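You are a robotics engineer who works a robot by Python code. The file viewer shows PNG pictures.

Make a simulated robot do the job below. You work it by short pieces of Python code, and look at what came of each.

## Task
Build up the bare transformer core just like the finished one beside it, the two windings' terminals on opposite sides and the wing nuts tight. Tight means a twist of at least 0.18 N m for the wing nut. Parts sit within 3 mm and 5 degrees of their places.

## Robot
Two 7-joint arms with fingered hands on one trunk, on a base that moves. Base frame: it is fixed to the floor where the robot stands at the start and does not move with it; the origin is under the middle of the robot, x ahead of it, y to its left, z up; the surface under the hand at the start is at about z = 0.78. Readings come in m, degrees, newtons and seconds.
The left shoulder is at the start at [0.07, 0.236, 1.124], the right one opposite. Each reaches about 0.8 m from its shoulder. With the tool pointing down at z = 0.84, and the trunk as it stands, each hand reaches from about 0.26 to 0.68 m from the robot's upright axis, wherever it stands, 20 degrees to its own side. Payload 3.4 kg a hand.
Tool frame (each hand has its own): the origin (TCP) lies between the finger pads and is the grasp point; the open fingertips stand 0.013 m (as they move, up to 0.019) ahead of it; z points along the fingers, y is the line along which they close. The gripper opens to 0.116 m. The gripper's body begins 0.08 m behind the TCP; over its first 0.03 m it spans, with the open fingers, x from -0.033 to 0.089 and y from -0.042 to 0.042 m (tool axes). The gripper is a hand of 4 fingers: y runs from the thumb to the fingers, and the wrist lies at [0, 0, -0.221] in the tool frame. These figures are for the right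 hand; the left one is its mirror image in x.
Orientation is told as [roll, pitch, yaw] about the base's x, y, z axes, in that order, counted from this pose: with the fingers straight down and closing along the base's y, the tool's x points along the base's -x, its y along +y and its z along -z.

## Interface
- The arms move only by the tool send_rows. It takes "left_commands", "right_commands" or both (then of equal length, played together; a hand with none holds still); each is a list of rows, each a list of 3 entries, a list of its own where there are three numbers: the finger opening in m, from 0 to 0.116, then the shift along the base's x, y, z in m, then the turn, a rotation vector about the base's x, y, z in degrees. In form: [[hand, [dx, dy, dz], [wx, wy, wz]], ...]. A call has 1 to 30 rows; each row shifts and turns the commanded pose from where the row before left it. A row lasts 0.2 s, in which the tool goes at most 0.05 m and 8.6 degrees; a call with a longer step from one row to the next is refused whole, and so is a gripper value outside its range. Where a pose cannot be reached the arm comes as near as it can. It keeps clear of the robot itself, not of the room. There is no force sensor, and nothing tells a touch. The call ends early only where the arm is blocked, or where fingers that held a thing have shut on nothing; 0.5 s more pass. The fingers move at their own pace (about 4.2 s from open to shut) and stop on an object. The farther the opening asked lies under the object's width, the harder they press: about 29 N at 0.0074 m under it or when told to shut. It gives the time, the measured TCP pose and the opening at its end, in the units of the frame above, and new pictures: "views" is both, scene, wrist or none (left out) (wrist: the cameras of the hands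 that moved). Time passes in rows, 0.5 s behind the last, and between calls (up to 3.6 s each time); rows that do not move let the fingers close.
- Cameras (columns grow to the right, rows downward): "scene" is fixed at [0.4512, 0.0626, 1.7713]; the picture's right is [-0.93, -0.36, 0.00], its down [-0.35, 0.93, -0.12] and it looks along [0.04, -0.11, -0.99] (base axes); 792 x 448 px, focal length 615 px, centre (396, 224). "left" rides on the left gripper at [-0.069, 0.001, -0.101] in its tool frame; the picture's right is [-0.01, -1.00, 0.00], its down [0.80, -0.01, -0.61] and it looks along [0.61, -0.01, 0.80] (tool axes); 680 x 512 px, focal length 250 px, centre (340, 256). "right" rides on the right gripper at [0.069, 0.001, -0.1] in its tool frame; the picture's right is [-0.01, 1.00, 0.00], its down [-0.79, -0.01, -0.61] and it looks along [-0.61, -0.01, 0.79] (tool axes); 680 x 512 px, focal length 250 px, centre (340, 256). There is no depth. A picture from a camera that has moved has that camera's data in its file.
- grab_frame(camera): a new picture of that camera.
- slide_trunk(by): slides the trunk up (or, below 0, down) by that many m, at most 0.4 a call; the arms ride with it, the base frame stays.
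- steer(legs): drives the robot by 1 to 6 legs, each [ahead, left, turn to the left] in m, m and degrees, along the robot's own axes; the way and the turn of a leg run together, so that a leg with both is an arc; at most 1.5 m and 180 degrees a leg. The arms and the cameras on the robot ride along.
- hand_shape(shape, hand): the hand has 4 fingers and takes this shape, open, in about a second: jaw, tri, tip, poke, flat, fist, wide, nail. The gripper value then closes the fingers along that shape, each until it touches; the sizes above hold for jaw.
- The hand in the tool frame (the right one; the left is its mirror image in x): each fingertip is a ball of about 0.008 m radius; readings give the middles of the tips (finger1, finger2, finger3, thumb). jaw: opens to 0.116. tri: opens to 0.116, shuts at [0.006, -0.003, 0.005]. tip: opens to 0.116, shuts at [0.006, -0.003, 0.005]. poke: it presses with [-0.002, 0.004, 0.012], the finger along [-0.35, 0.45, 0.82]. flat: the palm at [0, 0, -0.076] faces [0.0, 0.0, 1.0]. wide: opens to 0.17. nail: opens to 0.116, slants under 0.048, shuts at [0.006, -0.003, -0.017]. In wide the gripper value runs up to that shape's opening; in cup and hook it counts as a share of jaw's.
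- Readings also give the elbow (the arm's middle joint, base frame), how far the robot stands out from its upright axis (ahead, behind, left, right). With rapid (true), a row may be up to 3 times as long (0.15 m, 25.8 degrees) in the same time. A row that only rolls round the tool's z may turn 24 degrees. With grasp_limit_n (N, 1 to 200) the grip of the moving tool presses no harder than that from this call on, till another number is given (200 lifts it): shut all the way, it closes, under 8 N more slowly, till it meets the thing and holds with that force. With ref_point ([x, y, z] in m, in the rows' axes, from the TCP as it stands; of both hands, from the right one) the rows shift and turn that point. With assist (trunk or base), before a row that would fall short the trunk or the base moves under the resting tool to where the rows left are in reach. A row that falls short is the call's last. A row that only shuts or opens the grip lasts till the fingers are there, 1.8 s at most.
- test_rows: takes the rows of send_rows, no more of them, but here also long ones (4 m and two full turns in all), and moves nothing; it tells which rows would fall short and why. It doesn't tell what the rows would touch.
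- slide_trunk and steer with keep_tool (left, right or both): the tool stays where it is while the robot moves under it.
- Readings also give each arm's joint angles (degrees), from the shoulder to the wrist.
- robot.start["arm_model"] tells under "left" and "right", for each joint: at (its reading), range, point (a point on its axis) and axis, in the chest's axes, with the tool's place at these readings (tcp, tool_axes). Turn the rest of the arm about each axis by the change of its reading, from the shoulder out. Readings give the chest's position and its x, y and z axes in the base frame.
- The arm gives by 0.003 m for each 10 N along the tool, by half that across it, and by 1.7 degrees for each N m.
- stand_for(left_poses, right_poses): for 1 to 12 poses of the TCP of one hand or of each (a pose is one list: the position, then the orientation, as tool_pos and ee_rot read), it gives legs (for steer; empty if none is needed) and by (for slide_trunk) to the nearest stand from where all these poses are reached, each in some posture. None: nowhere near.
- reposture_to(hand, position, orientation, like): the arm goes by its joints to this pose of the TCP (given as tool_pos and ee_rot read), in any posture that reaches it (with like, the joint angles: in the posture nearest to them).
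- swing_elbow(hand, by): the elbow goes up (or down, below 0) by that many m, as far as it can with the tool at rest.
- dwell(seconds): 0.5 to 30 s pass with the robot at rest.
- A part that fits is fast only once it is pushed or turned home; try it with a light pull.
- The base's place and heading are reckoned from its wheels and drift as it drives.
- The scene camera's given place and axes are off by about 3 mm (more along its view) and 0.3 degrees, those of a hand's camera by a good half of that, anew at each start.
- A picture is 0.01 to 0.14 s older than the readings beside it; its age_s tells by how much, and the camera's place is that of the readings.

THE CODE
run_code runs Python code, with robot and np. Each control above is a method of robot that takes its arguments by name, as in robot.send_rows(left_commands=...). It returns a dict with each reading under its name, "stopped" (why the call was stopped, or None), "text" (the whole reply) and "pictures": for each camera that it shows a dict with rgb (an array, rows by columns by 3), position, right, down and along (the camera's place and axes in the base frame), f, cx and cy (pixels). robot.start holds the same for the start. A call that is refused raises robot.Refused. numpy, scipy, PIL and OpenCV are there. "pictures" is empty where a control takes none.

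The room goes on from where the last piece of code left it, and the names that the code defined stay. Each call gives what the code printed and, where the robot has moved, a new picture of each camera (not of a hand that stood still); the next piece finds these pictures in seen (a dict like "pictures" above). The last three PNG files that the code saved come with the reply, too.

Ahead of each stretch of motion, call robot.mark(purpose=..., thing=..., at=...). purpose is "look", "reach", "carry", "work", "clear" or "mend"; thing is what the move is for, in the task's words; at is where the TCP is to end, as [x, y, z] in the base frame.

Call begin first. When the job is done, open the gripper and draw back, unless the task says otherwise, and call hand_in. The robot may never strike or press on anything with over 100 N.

Request:
begin()

```text
The code runs in /workdir/runs/start0.
clock: 0.0
left_tool_pos: [0.4802, 0.2322, 1.0733]
left_ee_rot: [0.0, 0.1, 0.0]
left_opening: 0.1158
left_shape: jaw
left_fingertips: [[-0.0195, 0.0658, 0.0046], [0.0195, 0.0656, 0.0045], [0.0188, -0.0661, 0.0049], [-0.0195, -0.0662, 0.0049]]
left_joint angles: [97.9, 46.6, -70.1, 92.2, -83.0, 115.2, -41.9]
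left_elbow: [0.2745, 0.4157, 1.1605]
right_tool_pos: [0.3955, -0.1128, 1.0781]
right_ee_rot: [0.0, 0.1, 0.0]
right_opening: 0.1159
right_shape: jaw
right_fingertips: [[0.0194, 0.0654, 0.0046], [-0.0191, 0.0666, 0.0047], [-0.0192, -0.0659, 0.0049], [0.0194, -0.0657, 0.006]]
right_joint angles: [96.8, 34.9, -65.2, 107.6, 105.1, -115.2, -12.6]
right_elbow: [0.3056, -0.3712, 1.1627]
trunk travel left (down, up): [-0.631, 0.309]
robot x, y, heading: [0.0012, 0.0009, 0.0]
stands out: [0.576, 0.263, 0.49, 0.441]
chest position: [0.0036, 0.0004, 1.1236]
chest axes: [[1.0, 0.0, -0.0029], [0.0, 1.0, -0.0004], [0.0029, 0.0004, 1.0]]
at 0 s; pictures: scene, right, left
```

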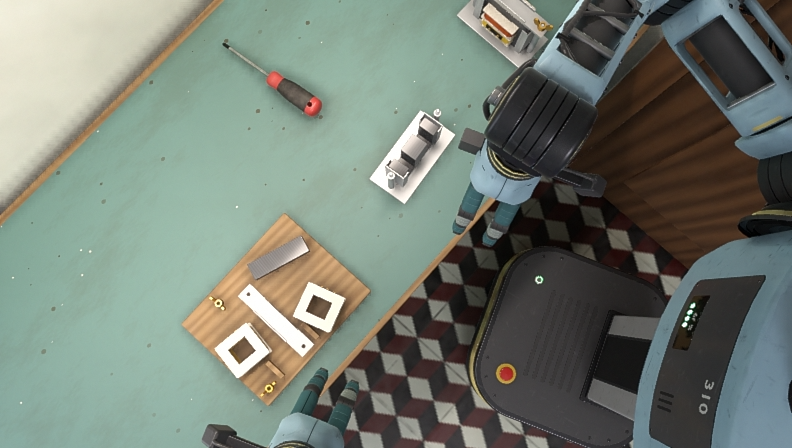

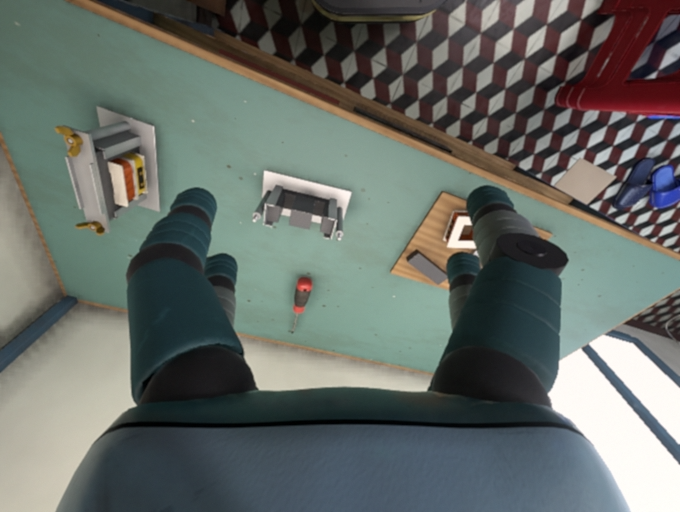

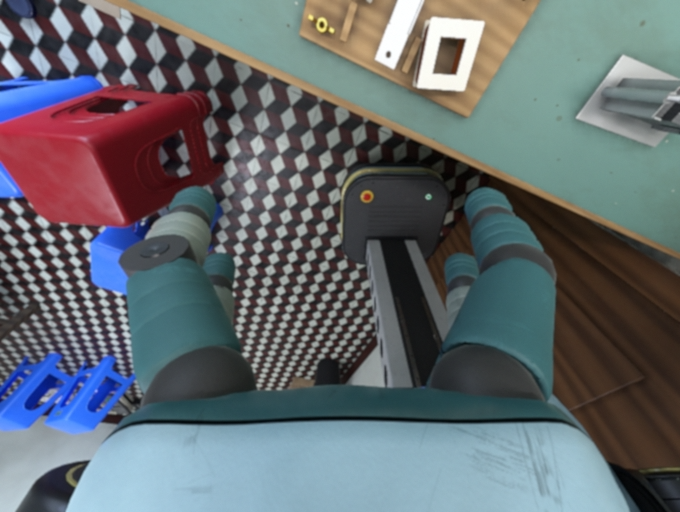

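```python
from PIL import Image
import cv2, json
st=robot.start
print(st.keys())
P=st['pictures']
for k,v in P.items():
    print(k,{a:b for a,b in v.items() if a!='rgb'})
print(st['arm_model'])
def crop(p,box,s,name):
    im=Image.fromarray(p['rgb']).crop(box)
    im=im.resize((int(im.width*s),int(im.height*s)),Image.LANCZOS); im.save(name)
crop(P['scene'],(170,200,390,420),5,'a.png')
crop(P['scene'],(350,0,570,220),5,'b.png')
crop(P['right'],(40,80,380,280),4,'c.png')
```

```text
dict_keys(['stopped', 'text', 'clock', 'left_tool_pos', 'left_ee_rot', 'left_opening', 'left_shape', 'left_fingertips', 'left_joint angles', 'left_elbow', 'right_tool_pos', 'right_ee_rot', 'right_opening', 'right_shape', 'right_fingertips', 'right_joint angles', 'right_elbow', 'trunk travel left (down, up)', 'robot x, y, heading', 'stands out', 'chest position', 'chest axes', 'pictures', 'arm_model'])
scene {'position': array([0.4512, 0.0626, 1.7713]), 'right': array([-0.9348, -0.3551,  0.    ]), 'down': array([-0.3526,  0.9281, -0.1198]), 'along': array([ 0.0425, -0.112 , -0.9928]), 'f': 615.4, 'cx': 396.0, 'cy': 224.0, 'age_s': 0.099}
right {'position': array([ 0.3274, -0.1114,  1.1788]), 'right': array([ 9.1e-03,  1.0e+00, -1.0e-04]), 'down': array([ 0.7952, -0.0072,  0.6063]), 'along': array([ 0.6063, -0.0057, -0.7953]), 'f': 250.4, 'cx': 340.0, 'cy': 256.0, 'age_s': 0.122}
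left {'position': array([0.5486, 0.234 , 1.1726]), 'right': array([ 9.7e-03, -1.0e+00,  3.0e-04]), 'down': array([-0.7942, -0.0075,  0.6077]), 'along': array([-0.6077, -0.006 , -0.7942]), 'f': 250.4, 'cx': 340.0, 'cy': 256.0, 'age_s': 0.11}
{'left': {'at': [97.95, 46.63, -70.11, 92.25, -82.98, 115.23, -41.85], 'range': [[-66.0, 170.0], [-23.0, 147.0], [-147.0, 147.0], [2.0, 144.0], [-164.0, 164.0], [-115.0, 115.0], [-172.0, 172.0]], 'point': [[0.0667, 0.1688, 0.0004], [0.0667, 0.2357, 0.0004], [0.1225, 0.2953, 0.0084], [0.2707, 0.416, 0.0394], [0.3493, 0.3706, 0.0843], [0.4734, 0.2315, 0.1728], [0.4737, 0.2316, 0.1178]], 'axis': [[0.0, -1.0, -0.0004], [-0.1412, -0.0004, 0.99], [-0.6798, -0.7269, -0.0972], [0.3776, -0.2333, -0.8961], [-0.6016, 0.6739, -0.4289], [0.7448, 0.6673, 0.0038], [-0.0048, -0.0003, 1.0]], 'slides': [False, False, False, False, False, False, False], 'tcp': [0.4745, 0.2316, -0.0486], 'tool_axes': [[-1.0, 0.0, -0.0048], [0.0, 1.0, 0.0003], [0.0048, 0.0003, -1.0]]}, 'right': {'at': [96.84, 34.88, -65.22, 107.63, 105.12, -115.19, -12.63], 'range': [[-66.0, 170.0], [-23.0, 147.0], [-147.0, 147.0], [2.0, 144.0], [-164.0, 164.0], [-115.0, 115.0], [-172.0, 172.0]], 'point': [[0.0667, -0.1696, 0.0002], [0.0667, -0.2365, 0.0002], [0.1335, -0.2834, 0.0084], [0.3027, -0.3716, 0.0413], [0.348, -0.295, 0.0896], [0.3884, -0.1128, 0.1777], [0.3887, -0.1128, 0.1227]], 'axis': [[0.0, -1.0, -0.0004], [0.122, 0.0004, -0.9925], [0.8142, -0.5719, 0.0998], [-0.3487, -0.3442, 0.8718], [0.1958, 0.8829, 0.4269], [0.9758, -0.2186, 0.0047], [0.0049, 0.0003, -1.0]], 'slides': [False, False, False, False, False, False, False], 'tcp': [0.3895, -0.1127, -0.0437], 'tool_axes': [[-1.0, 0.0, -0.0049], [0.0, 1.0, 0.0003], [0.0049, 0.0003, -1.0]]}}
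at 0 s; pictures: a.png, b.png, c.png
```

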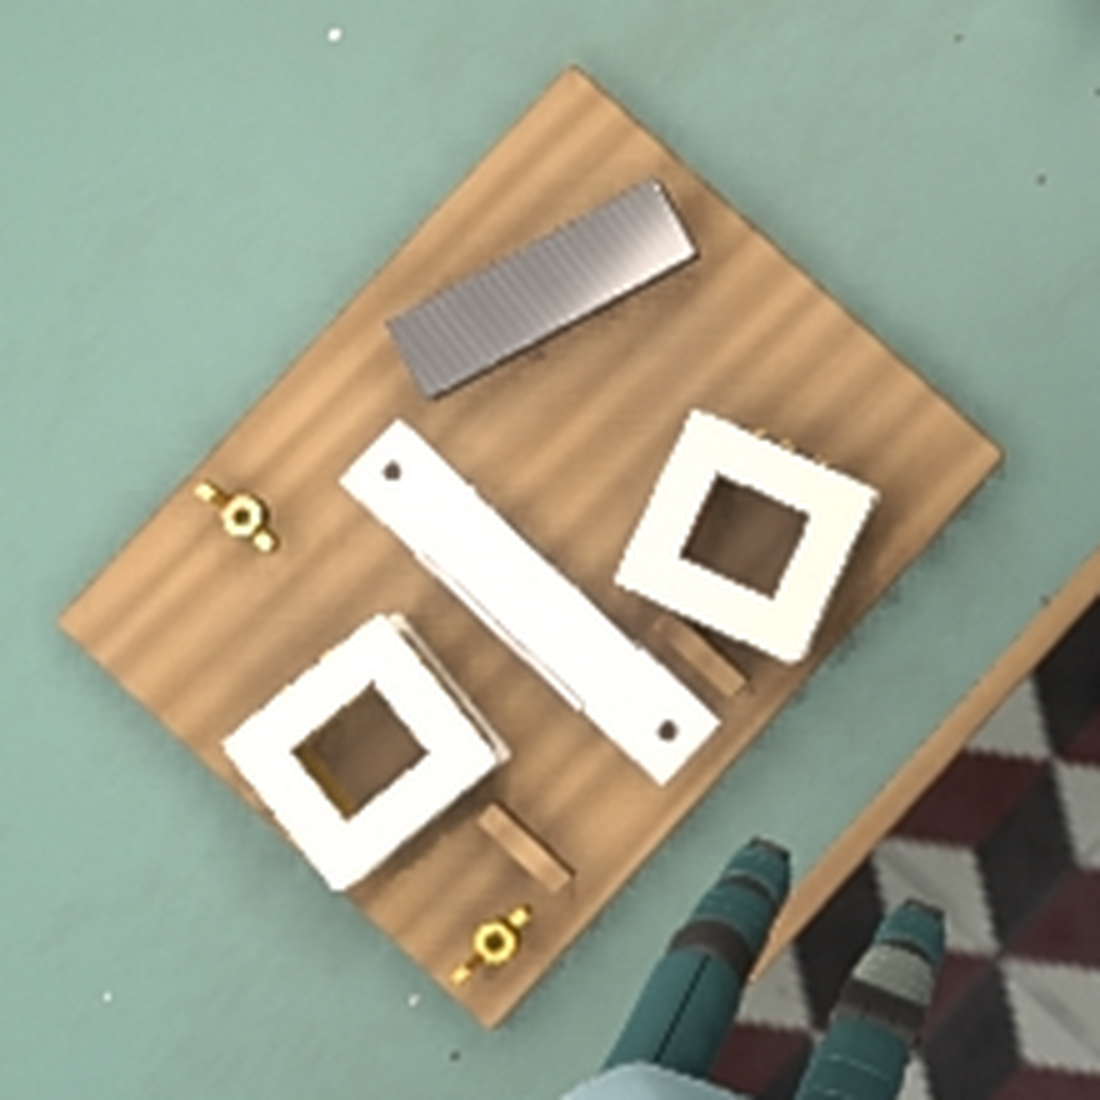

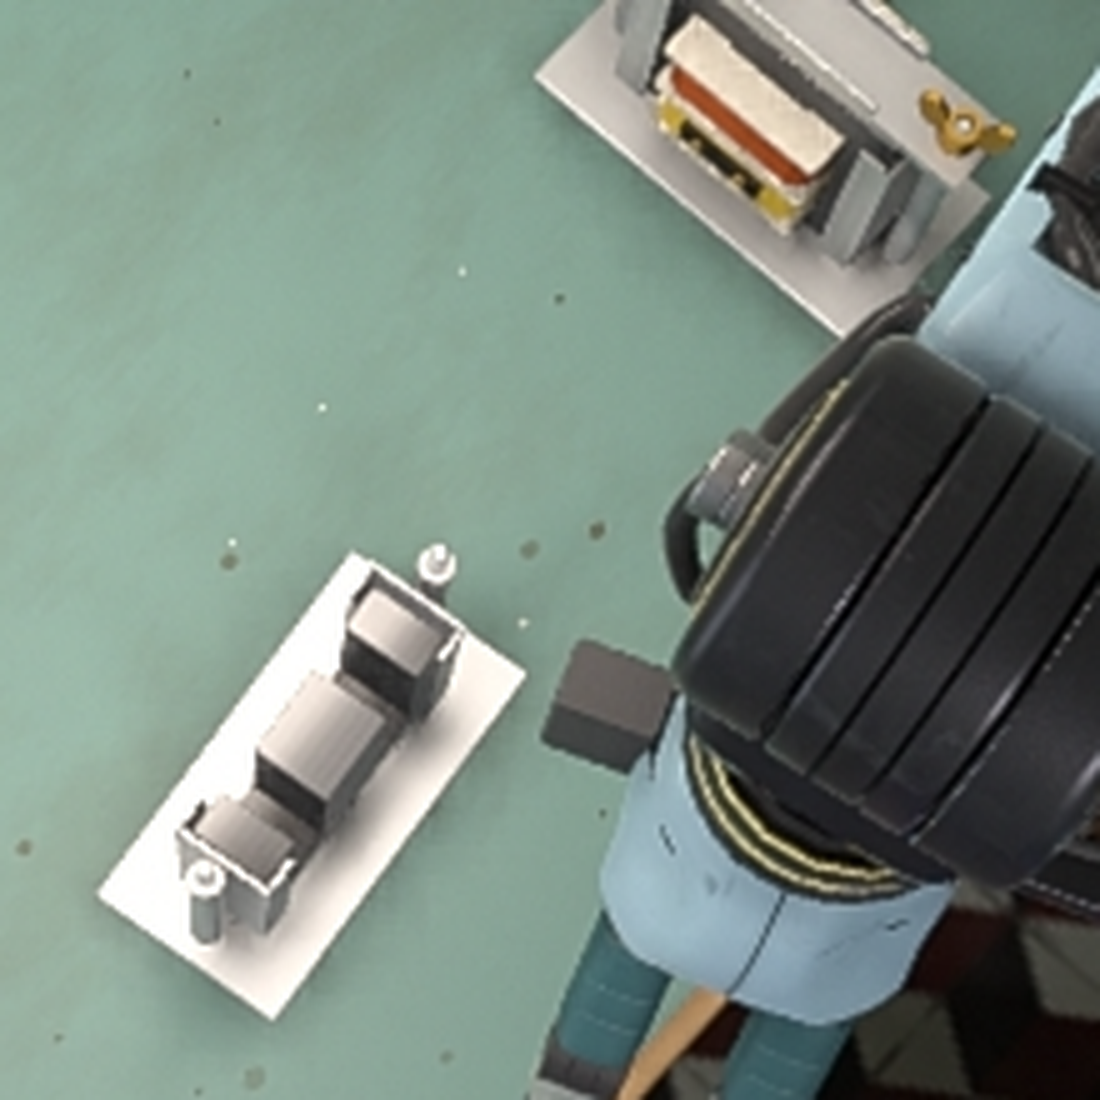

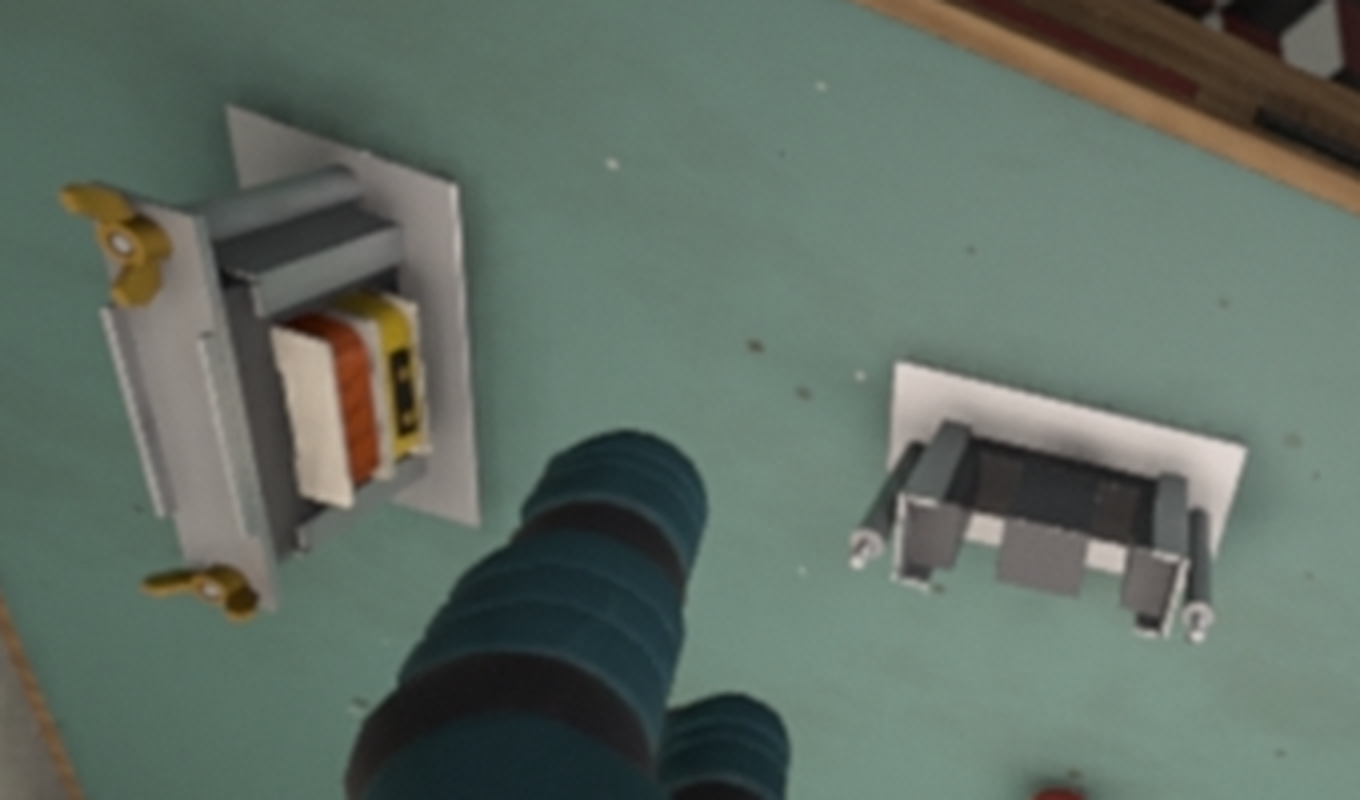

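```python
crop(P['left'],(280,0,560,140),5,'a.png')
crop(P['right'],(380,170,570,300),7,'b.png')
crop(P['scene'],(445,0,565,80),11,'c.png')
```

```text
at 0 s; pictures: a.png, b.png, c.png
```

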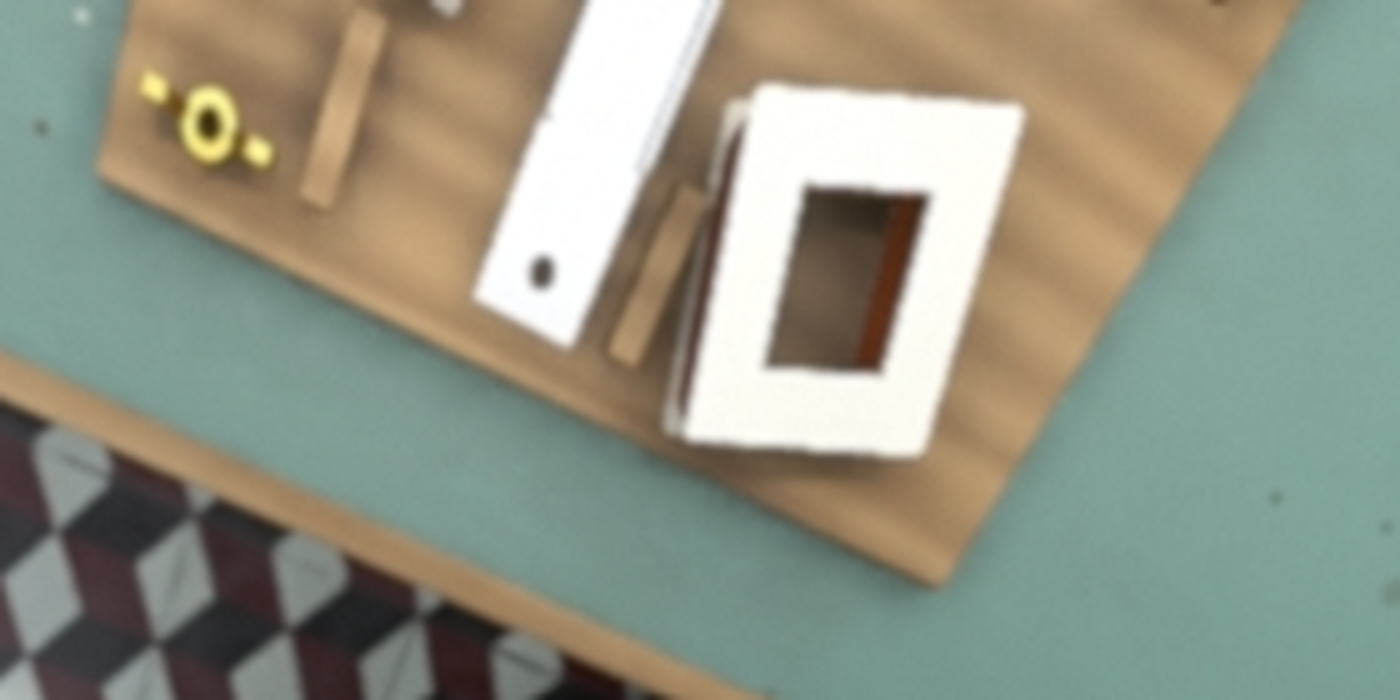

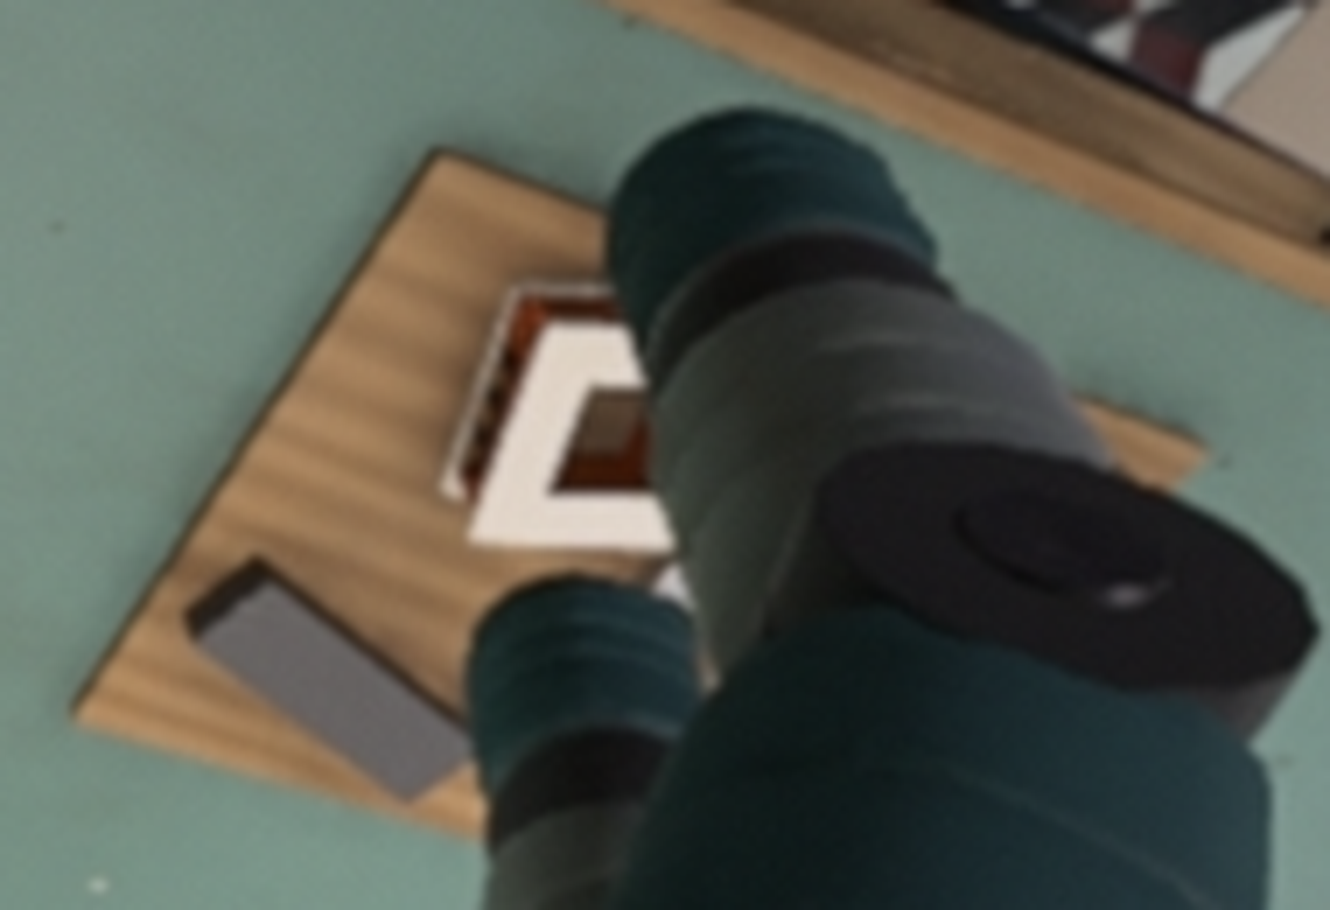

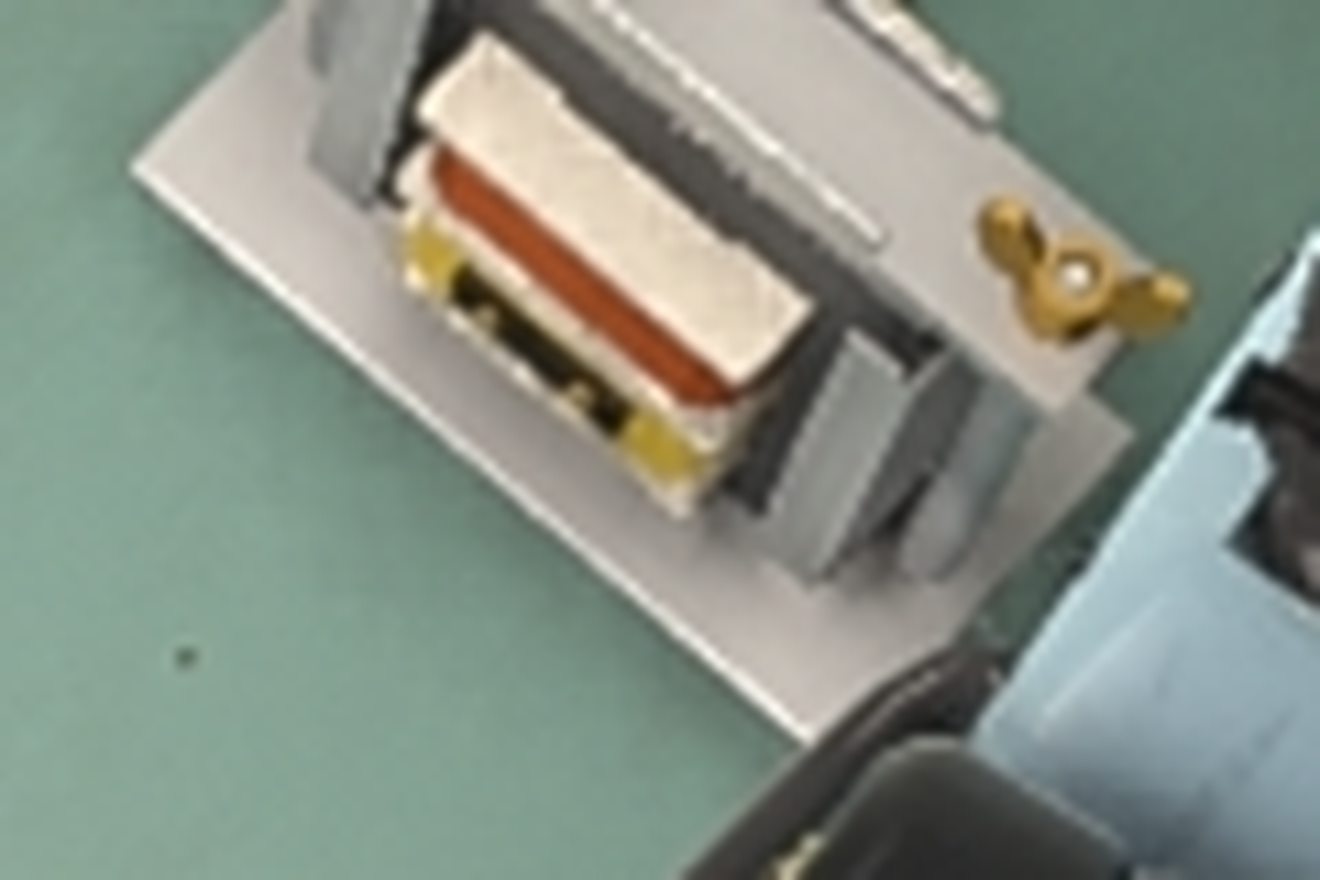

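```python
np.set_printoptions(precision=4,suppress=True,linewidth=150)
from scipy.spatial.transform import Rotation as Rot
def ray(p,uv):
    d=np.array(p['along'])+np.array(p['right'])*(uv[0]-p['cx'])/p['f']+np.array(p['down'])*(uv[1]-p['cy'])/p['f']
    return np.array(p['position'],float),d/np.linalg.norm(d)
def onz(p,uv,z):
    o,d=ray(p,uv); return o+d*(z-o[2])/d[2]
def proj(p,X):
    X=np.asarray(X,float)-p['position']
    w=X@p['along']
    return np.stack([p['cx']+p['f']*(X@p['right'])/w,p['cy']+p['f']*(X@p['down'])/w],-1)
def tri(*obs):
    A=np.zeros((3,3));b=np.zeros(3)
    for p,uv in obs:
        o,d=ray(p,uv);M=np.eye(3)-np.outer(d,d);A+=M;b+=M@o
    X=np.linalg.solve(A,b)
    return X,[np.round(proj(p,X)-uv,1) for p,uv in obs]
S0,R0,L0=P['scene'],P['right'],P['left']
sb=lambda u,v:(350+u/5,v/5)
sa=lambda u,v:(170+u/5,200+v/5)
rc=lambda u,v:(40+u/4,80+v/4)
la=lambda u,v:(280+u/5,v/5)
rb=lambda u,v:(380+u/7,170+v/7)
sc=lambda u,v:(445+u/11,v/11)
print('plate c1',tri((S0,sb(525,672)),(R0,rc(897,362))))
print('plate c2',tri((S0,sb(274,1020)),(R0,rc(1248,447)),(L0,(577,118))))
print('stud R',tri((S0,sb(438,553)),(R0,rc(858,560))))
print('stud L',tri((S0,sb(205,870)),(R0,rc(1196,633))))
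print('speck',tri((S0,sb(597,531)),(R0,rc(756,346))))
print('speck',tri((S0,sb(523,623)),(R0,rc(860,376))))
print('speck',tri((S0,sb(232,542)),(R0,rc(801,570))))
print('cleg',tri((S0,sb(317,672)),(R0,rc(997,580))),tri((S0,sb(257,752)),(R0,rc(1080,596))))
print('board c',tri((S0,sa(1003,455)),(R0,rb(438,150)),(L0,la(942,587))))
print('board c',tri((S0,sa(493,1028)),(L0,la(99,176))))
print('board c',tri((S0,sa(573,65)),(R0,rb(74,718))))
print('bob O',tri((S0,sa(879,492)),(R0,rb(545,323)),(L0,la(922,457))))
print('bob O',tri((S0,sa(695,409)),(R0,rb(470,543)),(L0,la(1025,104))))
print('bob O',tri((S0,sa(614,580)),(L0,la(757,84))))
print('bob O',tri((S0,sa(796,664)),(L0,la(683,438))))
print('strap hole',tri((S0,sa(667,731)),(L0,la(542,272))))
print('nut',tri((S0,sa(494,942)),(L0,la(210,124))))
print('yoke',tri((S0,sa(659,180)),(R0,rb(197,640))),tri((S0,sa(699,253)),(R0,rb(264,580))))
print('fin nut',tri((S0,sc(1076,274)),(R0,rc(121,243))))
print('fin strap corner',tri((S0,sc(1050,412)),(R0,rc(197,217))))
print('fin bob top',tri((S0,sc(737,388)),(R0,rc(330,343))),tri((S0,sc(417,108)),(R0,rc(352,505))))
print('fin plate',tri((S0,sc(131,167)),(R0,rc(479,525))))
print('fin lip',tri((S0,sc(882,240)),(R0,rc(205,337))))
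```

```text
plate c1 (array([ 0.4552, -0.2244,  0.7924]), [array([ 1.2, -2.6]), array([ 3.1, -0.1])])
plate c2 (array([ 0.493 , -0.0892,  0.7861]), [array([ 0.4, -3.2]), array([ 2.4, -0.4]), array([-1.3,  0.4])])
stud R (array([ 0.4912, -0.2228,  0.883 ]), [array([ 1.4, -2.6]), array([ 3.4, -0.1])])
stud L (array([ 0.5244, -0.1102,  0.8754]), [array([ 0.2, -3.2]), array([ 3.1, -1.2])])
speck (array([ 0.4485, -0.2756,  0.7962]), [array([ 1.7, -2.2]), array([3.1, 0.5])])
speck (array([ 0.4612, -0.2401,  0.7912]), [array([ 1.4, -2.6]), array([3.2, 0. ])])
speck (array([ 0.5505, -0.256 ,  0.7958]), [array([ 12. , -14.9]), array([18.8,  2.9])])
cleg (array([ 0.5148, -0.1839,  0.8548]), [array([ 0.9, -2.9]), array([ 3.1, -0.6])]) (array([ 0.5239, -0.1545,  0.8511]), [array([ 0.6, -2.8]), array([ 2.8, -0.8])])
board c (array([0.4937, 0.0604, 0.7858]), [array([ 1. , -3.6]), array([ 2.7, -0.6]), array([-1.6, -0.8])])
board c (array([0.5702, 0.2736, 0.8483]), [array([-0.2, -0.3]), array([-0.3,  0.8])])
board c (array([ 0.6706, -0.0054,  0.7838]), [array([-0.2, -2.6]), array([ 1.9, -0.9])])
bob O (array([0.5251, 0.085 , 0.8111]), [array([ 0.5, -3.6]), array([ 2.9, -1. ]), array([-1.3, -1. ])])
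bob O (array([0.5877, 0.0823, 0.8119]), [array([ 0.4, -3. ]), array([ 2.4, -1. ]), array([-0.7, -1.4])])
bob O (array([0.5875, 0.1431, 0.8292]), [array([0.2, 0.1]), array([ 0.1, -0.4])])
bob O (array([0.5277, 0.1466, 0.8288]), [array([-0.3, -0.3]), array([-0.4,  0.7])])
strap hole (array([0.5577, 0.1805, 0.817 ]), [array([-0.1, -0.1]), array([-0.1,  0.3])])
nut (array([0.5787, 0.2515, 0.8469]), [array([0.1, 0.1]), array([ 0. , -0.2])])
yoke (array([0.6277, 0.0206, 0.8005]), [array([-0.4, -2.5]), array([ 1.8, -1. ])]) (array([0.6083, 0.0369, 0.7981]), [array([-0.7, -3. ]), array([ 2.3, -1.4])])
fin nut (array([ 0.3891, -0.394 ,  0.8965]), [array([ 1. , -0.3]), array([1.8, 1.1])])
fin strap corner (array([ 0.3851, -0.3795,  0.8862]), [array([ 1.1, -0.3]), array([1.8, 1.2])])
fin bob top (array([ 0.4252, -0.3785,  0.8656]), [array([ 1.5, -0.7]), array([2.5, 1.2])]) (array([ 0.4813, -0.4037,  0.8615]), [array([ 1.5, -0.9]), array([2.3, 0.8])])
fin plate (array([ 0.5205, -0.4117,  0.8   ]), [array([ 1.6, -1.2]), array([2.3, 0.7])])
fin lip (array([ 0.4151, -0.3925,  0.8905]), [array([ 1. , -0.4]), array([1.7, 0.9])])
at 0 s; pictures: none, as the robot has not moved
```

```python
for n,uv in dict(e1=(330,384),e2=(400,310),e3=(490,207)).items(): print(n,onz(S0,uv,0.78))
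for uv in [(110,0),(400,140),(680,258)]: print('L edge',onz(L0,uv,0.78))
for uv in [(470,350),(500,270),(545,247),(660,290),(480,400)]: print('base',onz(S0,uv,0.2))
for uv in [(560,178),(690,268),(620,222)]: print('wood',onz(S0,uv,0.0))
for uv in [(462,195),(445,232),(485,178)]: print('woodL',onz(L0,uv,0.0))
print('estop',tri((S0,(506,373)),(L0,(366.5,196.5))))
for n,uv,z in [('Y',sa(360,750),0.81),('O',sa(746,536),0.81),('yoke',sa(545,288),0.80),('strap',sa(530,600),0.79),('n1',sa(494,942),0.795),('n2',sa(241,516),0.795),('core',sb(320,735),0.85)]:
    print(n,onz(S0,uv,z))
crop(S0,(460,0,792,448),3,'a.png')
crop(L0,(300,120,680,512),3,'b.png')
crop(R0,(0,0,680,280),2,'c.png')
```

```text
e1 [0.5007 0.2246 0.78  ]
e2 [0.4386 0.0777 0.78  ]
e3 [ 0.3605 -0.1296  0.78  ]
L edge [0.6028 0.4892 0.78  ]
L edge [0.4619 0.1456 0.78  ]
L edge [ 0.2496 -0.4447  0.78  ]
base [0.2317 0.1172 0.2   ]
base [ 0.2287 -0.0984  0.2   ]
base [ 0.1408 -0.1947  0.2   ]
base [-0.1681 -0.1949  0.2   ]
base [0.1667 0.2232 0.2   ]
wood [ 0.1267 -0.4343  0.    ]
wood [-0.3082 -0.3182 -0.    ]
wood [-0.0782 -0.3734  0.    ]
woodL [ 0.0389 -0.3776  0.    ]
woodL [-0.1771 -0.3502  0.    ]
woodL [ 0.1256 -0.4609  0.    ]
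estop (array([0.1457, 0.1316, 0.2732]), [array([-0.4, -1.6]), array([-0.9,  0.6])])
Y [0.6442 0.2203 0.81  ]
O [0.5574 0.1177 0.81  ]
yoke [0.6465 0.0686 0.8   ]
strap [0.6159 0.1616 0.79  ]
n1 [0.586 0.262 0.795]
n2 [0.7099 0.1692 0.795 ]
core [ 0.5071 -0.1621  0.85  ]
at 0 s; pictures: a.png, b.png, c.png
```

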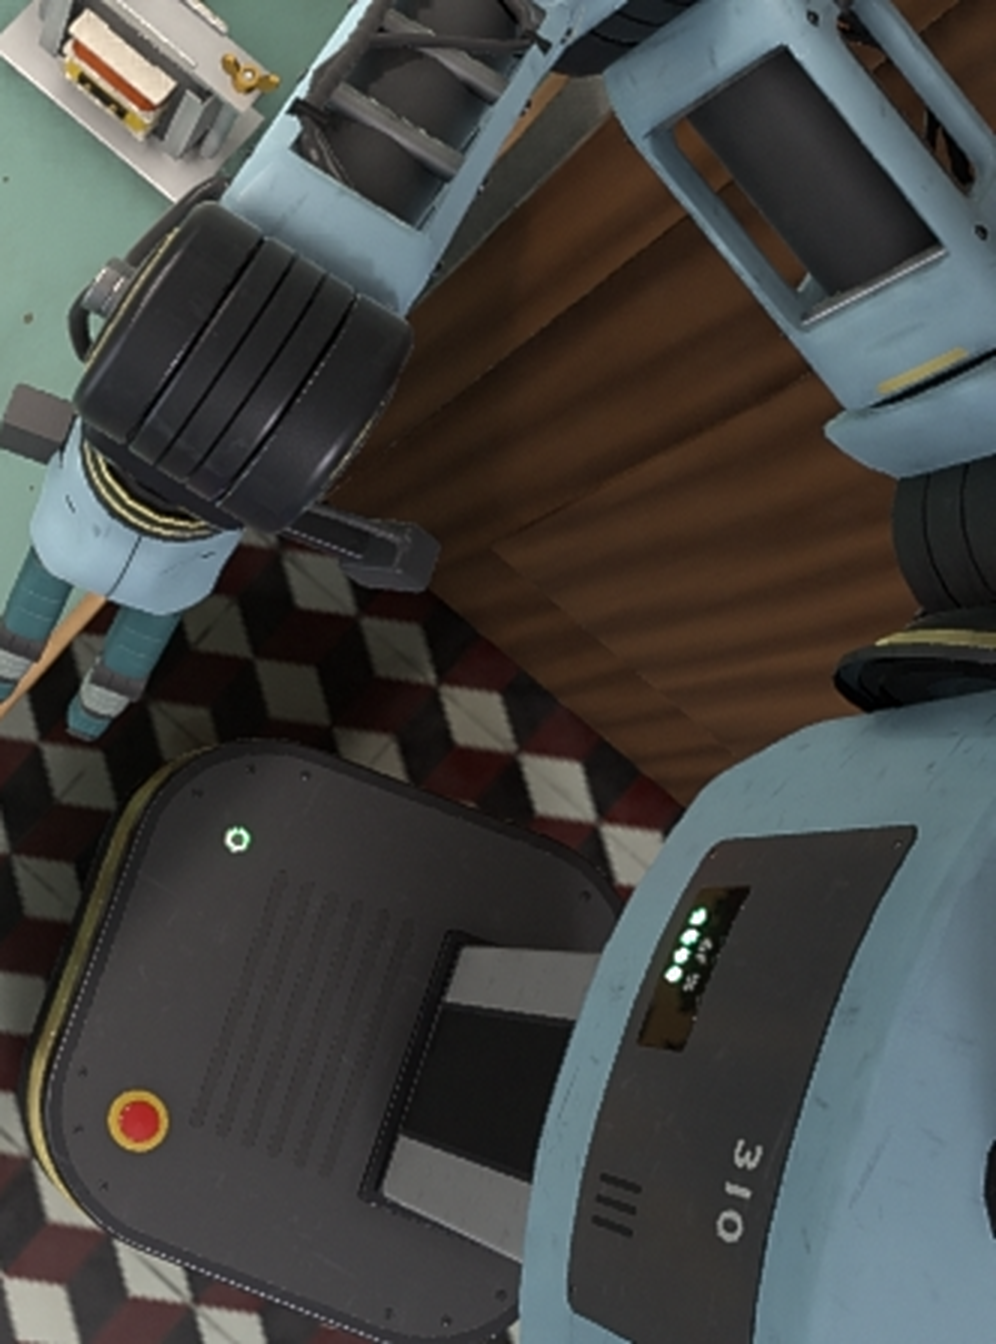

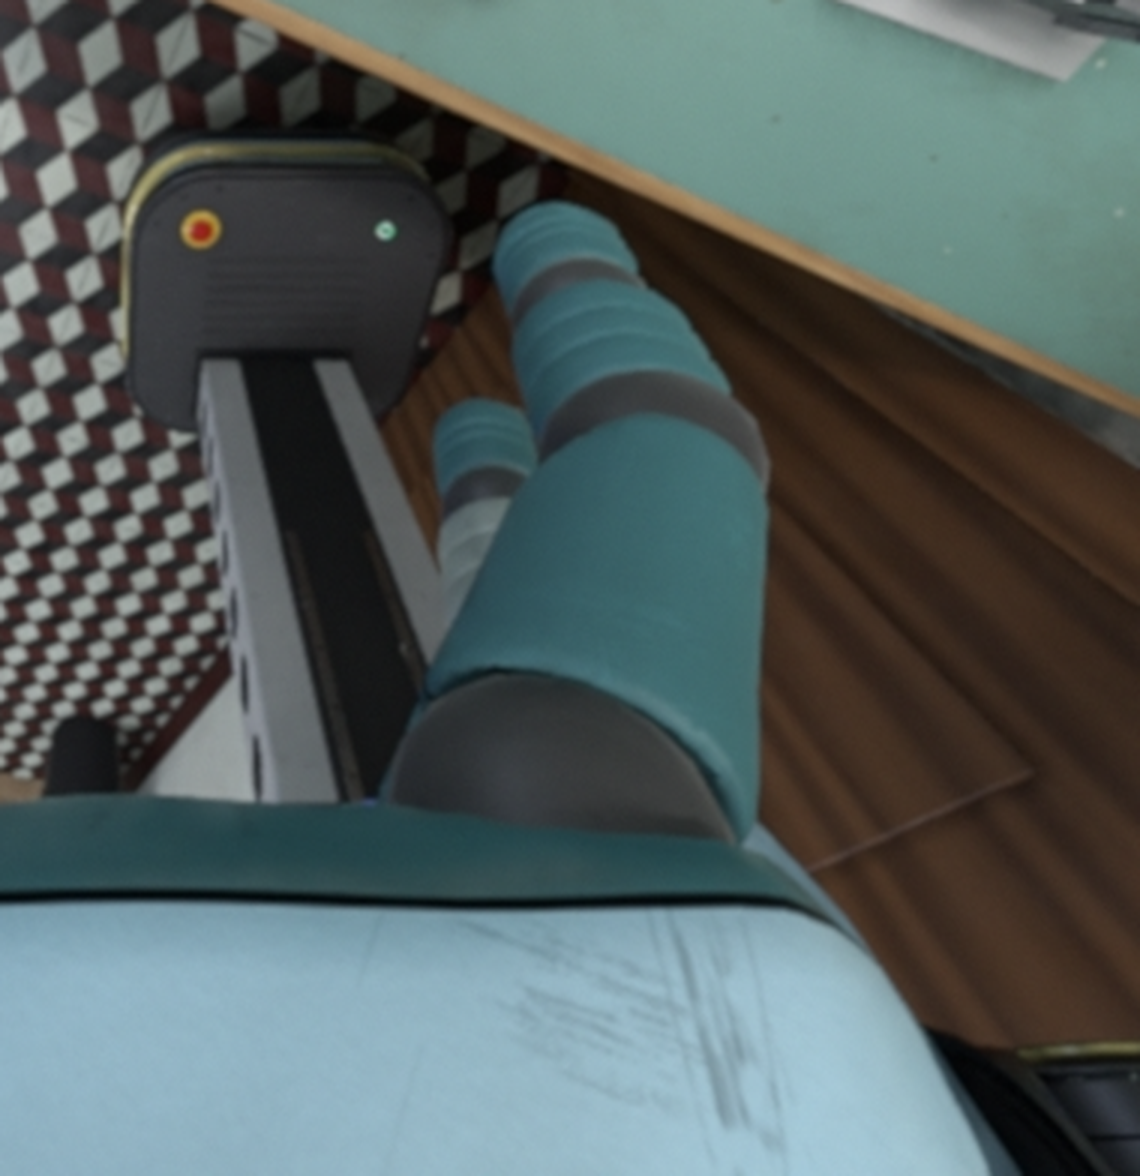

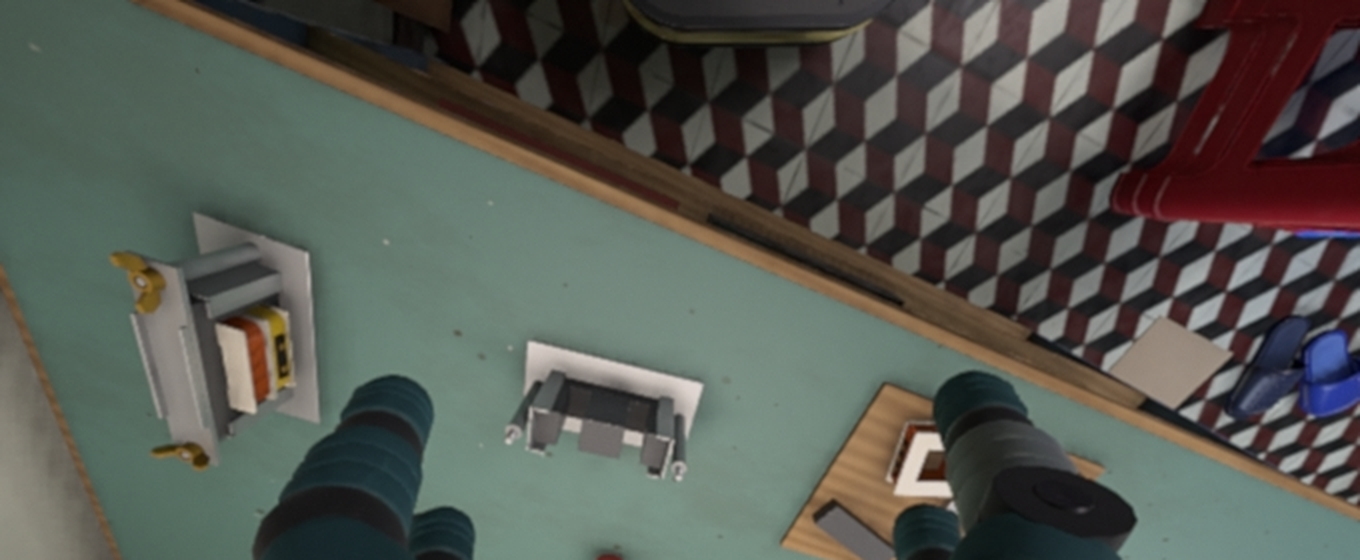

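```python
LOG=[]
def keep(r,name):
    LOG.append((name,r)); return r
print(robot.stand_for(right_poses=[[0.71,0.17,0.80,0,0,-20],[0.586,0.262,0.80,0,0,70],[0.644,0.22,0.81,0,0,58],[0.507,-0.162,0.82,0,0,73.6],[0.507,-0.162,0.93,0,0,-106],[0.49,-0.222,0.89,0,0,0]])['text'])
robot.mark(purpose='reach',thing='yellow winding',at=[0.595,0.137,1.078])
r=keep(robot.steer(legs=[[0.20,0.25,0]]),'drive')
print(r['text'])
```

```text
legs: [[0.225, 0.3, 0.0]]
by: 0.0
clock: 2.8
left_tool_pos: [0.68, 0.4847, 1.073]
left_ee_rot: [0.0, 0.0, 0.5]
left_opening: 0.1158
left_shape: jaw
left_fingertips: [[-0.0195, 0.0658, 0.0046], [0.0195, 0.0656, 0.0045], [0.0188, -0.0661, 0.0049], [-0.0195, -0.0662, 0.0049]]
left_joint angles: [97.9, 46.6, -70.1, 92.3, -82.9, 115.3, -41.8]
left_elbow: [0.4721, 0.6684, 1.1626]
right_tool_pos: [0.5986, 0.1387, 1.078]
right_ee_rot: [0.0, 0.1, 0.6]
right_opening: 0.1159
right_shape: jaw
right_fingertips: [[0.0194, 0.0654, 0.0046], [-0.0191, 0.0666, 0.0047], [-0.0192, -0.0659, 0.0049], [0.0194, -0.0657, 0.006]]
right_joint angles: [96.8, 34.9, -65.2, 107.7, 105.2, -115.2, -12.6]
right_elbow: [0.5099, -0.1204, 1.166]
trunk travel left (down, up): [-0.631, 0.309]
robot x, y, heading: [0.2009, 0.2492, 0.3]
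stands out: [0.576, 0.263, 0.49, 0.441]
chest position: [0.2043, 0.2503, 1.1244]
chest axes: [[1.0, 0.0079, -0.0026], [-0.0079, 1.0, -0.0001], [0.0026, 0.0001, 1.0]]
at 3 s; pictures: scene, right, left
```

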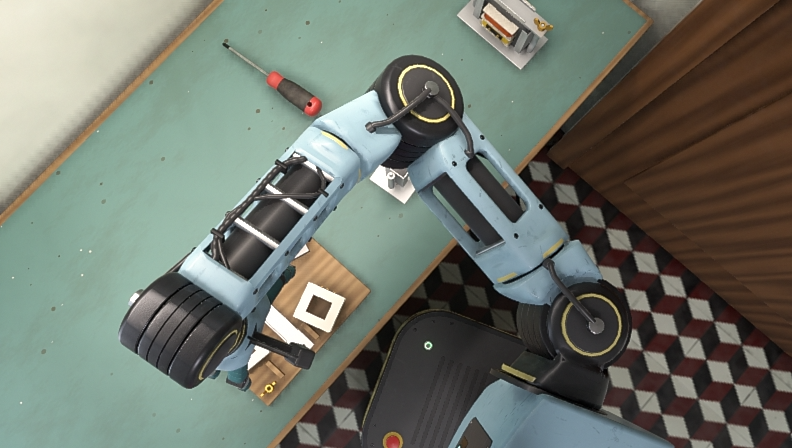

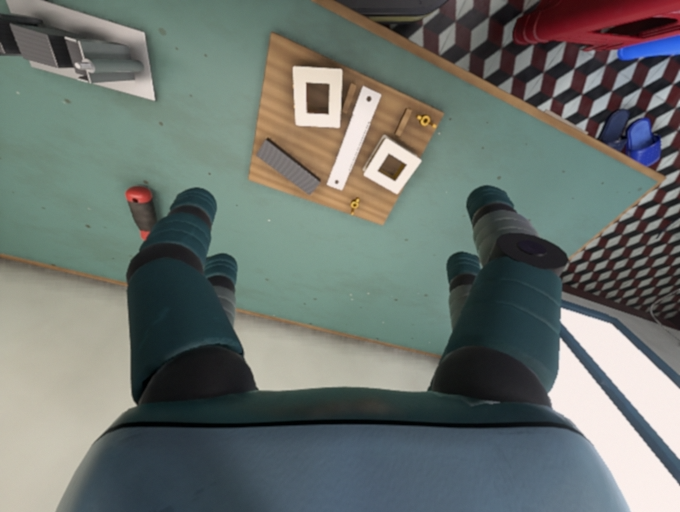

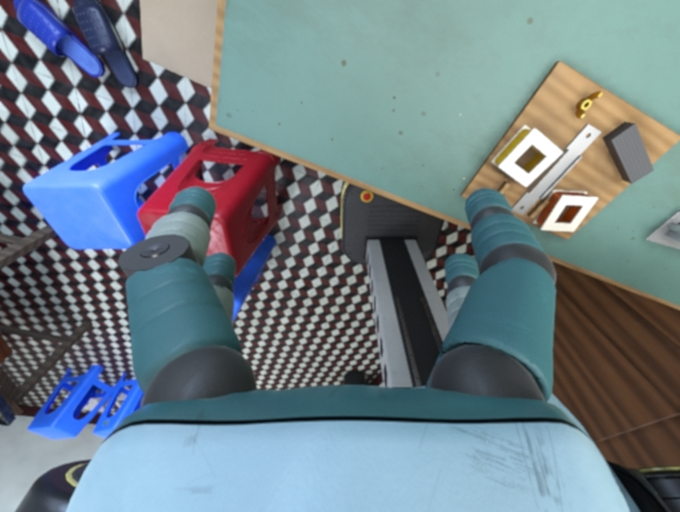

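```python
S1,R1,L1=seen['scene'],seen['right'],seen['left']
def avgframe(cam,n=4):
    ps=[robot.grab_frame(camera=cam) for _ in range(n)]
    p=dict(ps[-1]['pictures'][cam]); p['rgb']=np.mean([q['pictures'][cam]['rgb'].astype(float) for q in ps],0).round().astype(np.uint8)
    p['rd']={k:v for k,v in ps[-1].items() if k!='pictures'}
    return p,ps
R1,ps=avgframe('right'); L1,_=avgframe('left'); S1,_=avgframe('scene')
print(ps[0].keys()); print(ps[0]['text'])
for q in ps: print(q['pictures']['right']['position'],q['pictures']['right']['along'],q['pictures']['right']['right'],q.get('clock'))
print(np.std(ps[0]['pictures']['right']['rgb'].astype(float)-ps[1]['pictures']['right']['rgb']))
crop(R1,(240,20,460,240),6,'a.png')
crop(L1,(460,50,680,250),6,'b.png')
crop(R1,(0,0,170,110),7,'c.png')
```

```text
dict_keys(['stopped', 'text', 'taken', 'pictures'])
taken
[0.5296 0.1398 1.1783] [ 0.6052 -0.0016 -0.7961] [ 0.0016  1.     -0.0009] None
[0.5296 0.1398 1.1783] [ 0.6052 -0.0016 -0.7961] [ 0.0016  1.     -0.0009] None
[0.5296 0.1398 1.1783] [ 0.6052 -0.0016 -0.7961] [ 0.0016  1.     -0.0009] None
[0.5296 0.1398 1.1783] [ 0.6052 -0.0016 -0.7961] [ 0.0016  1.     -0.0009] None
1.3009863110258046
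at 3 s; pictures: a.png, b.png, c.png
```

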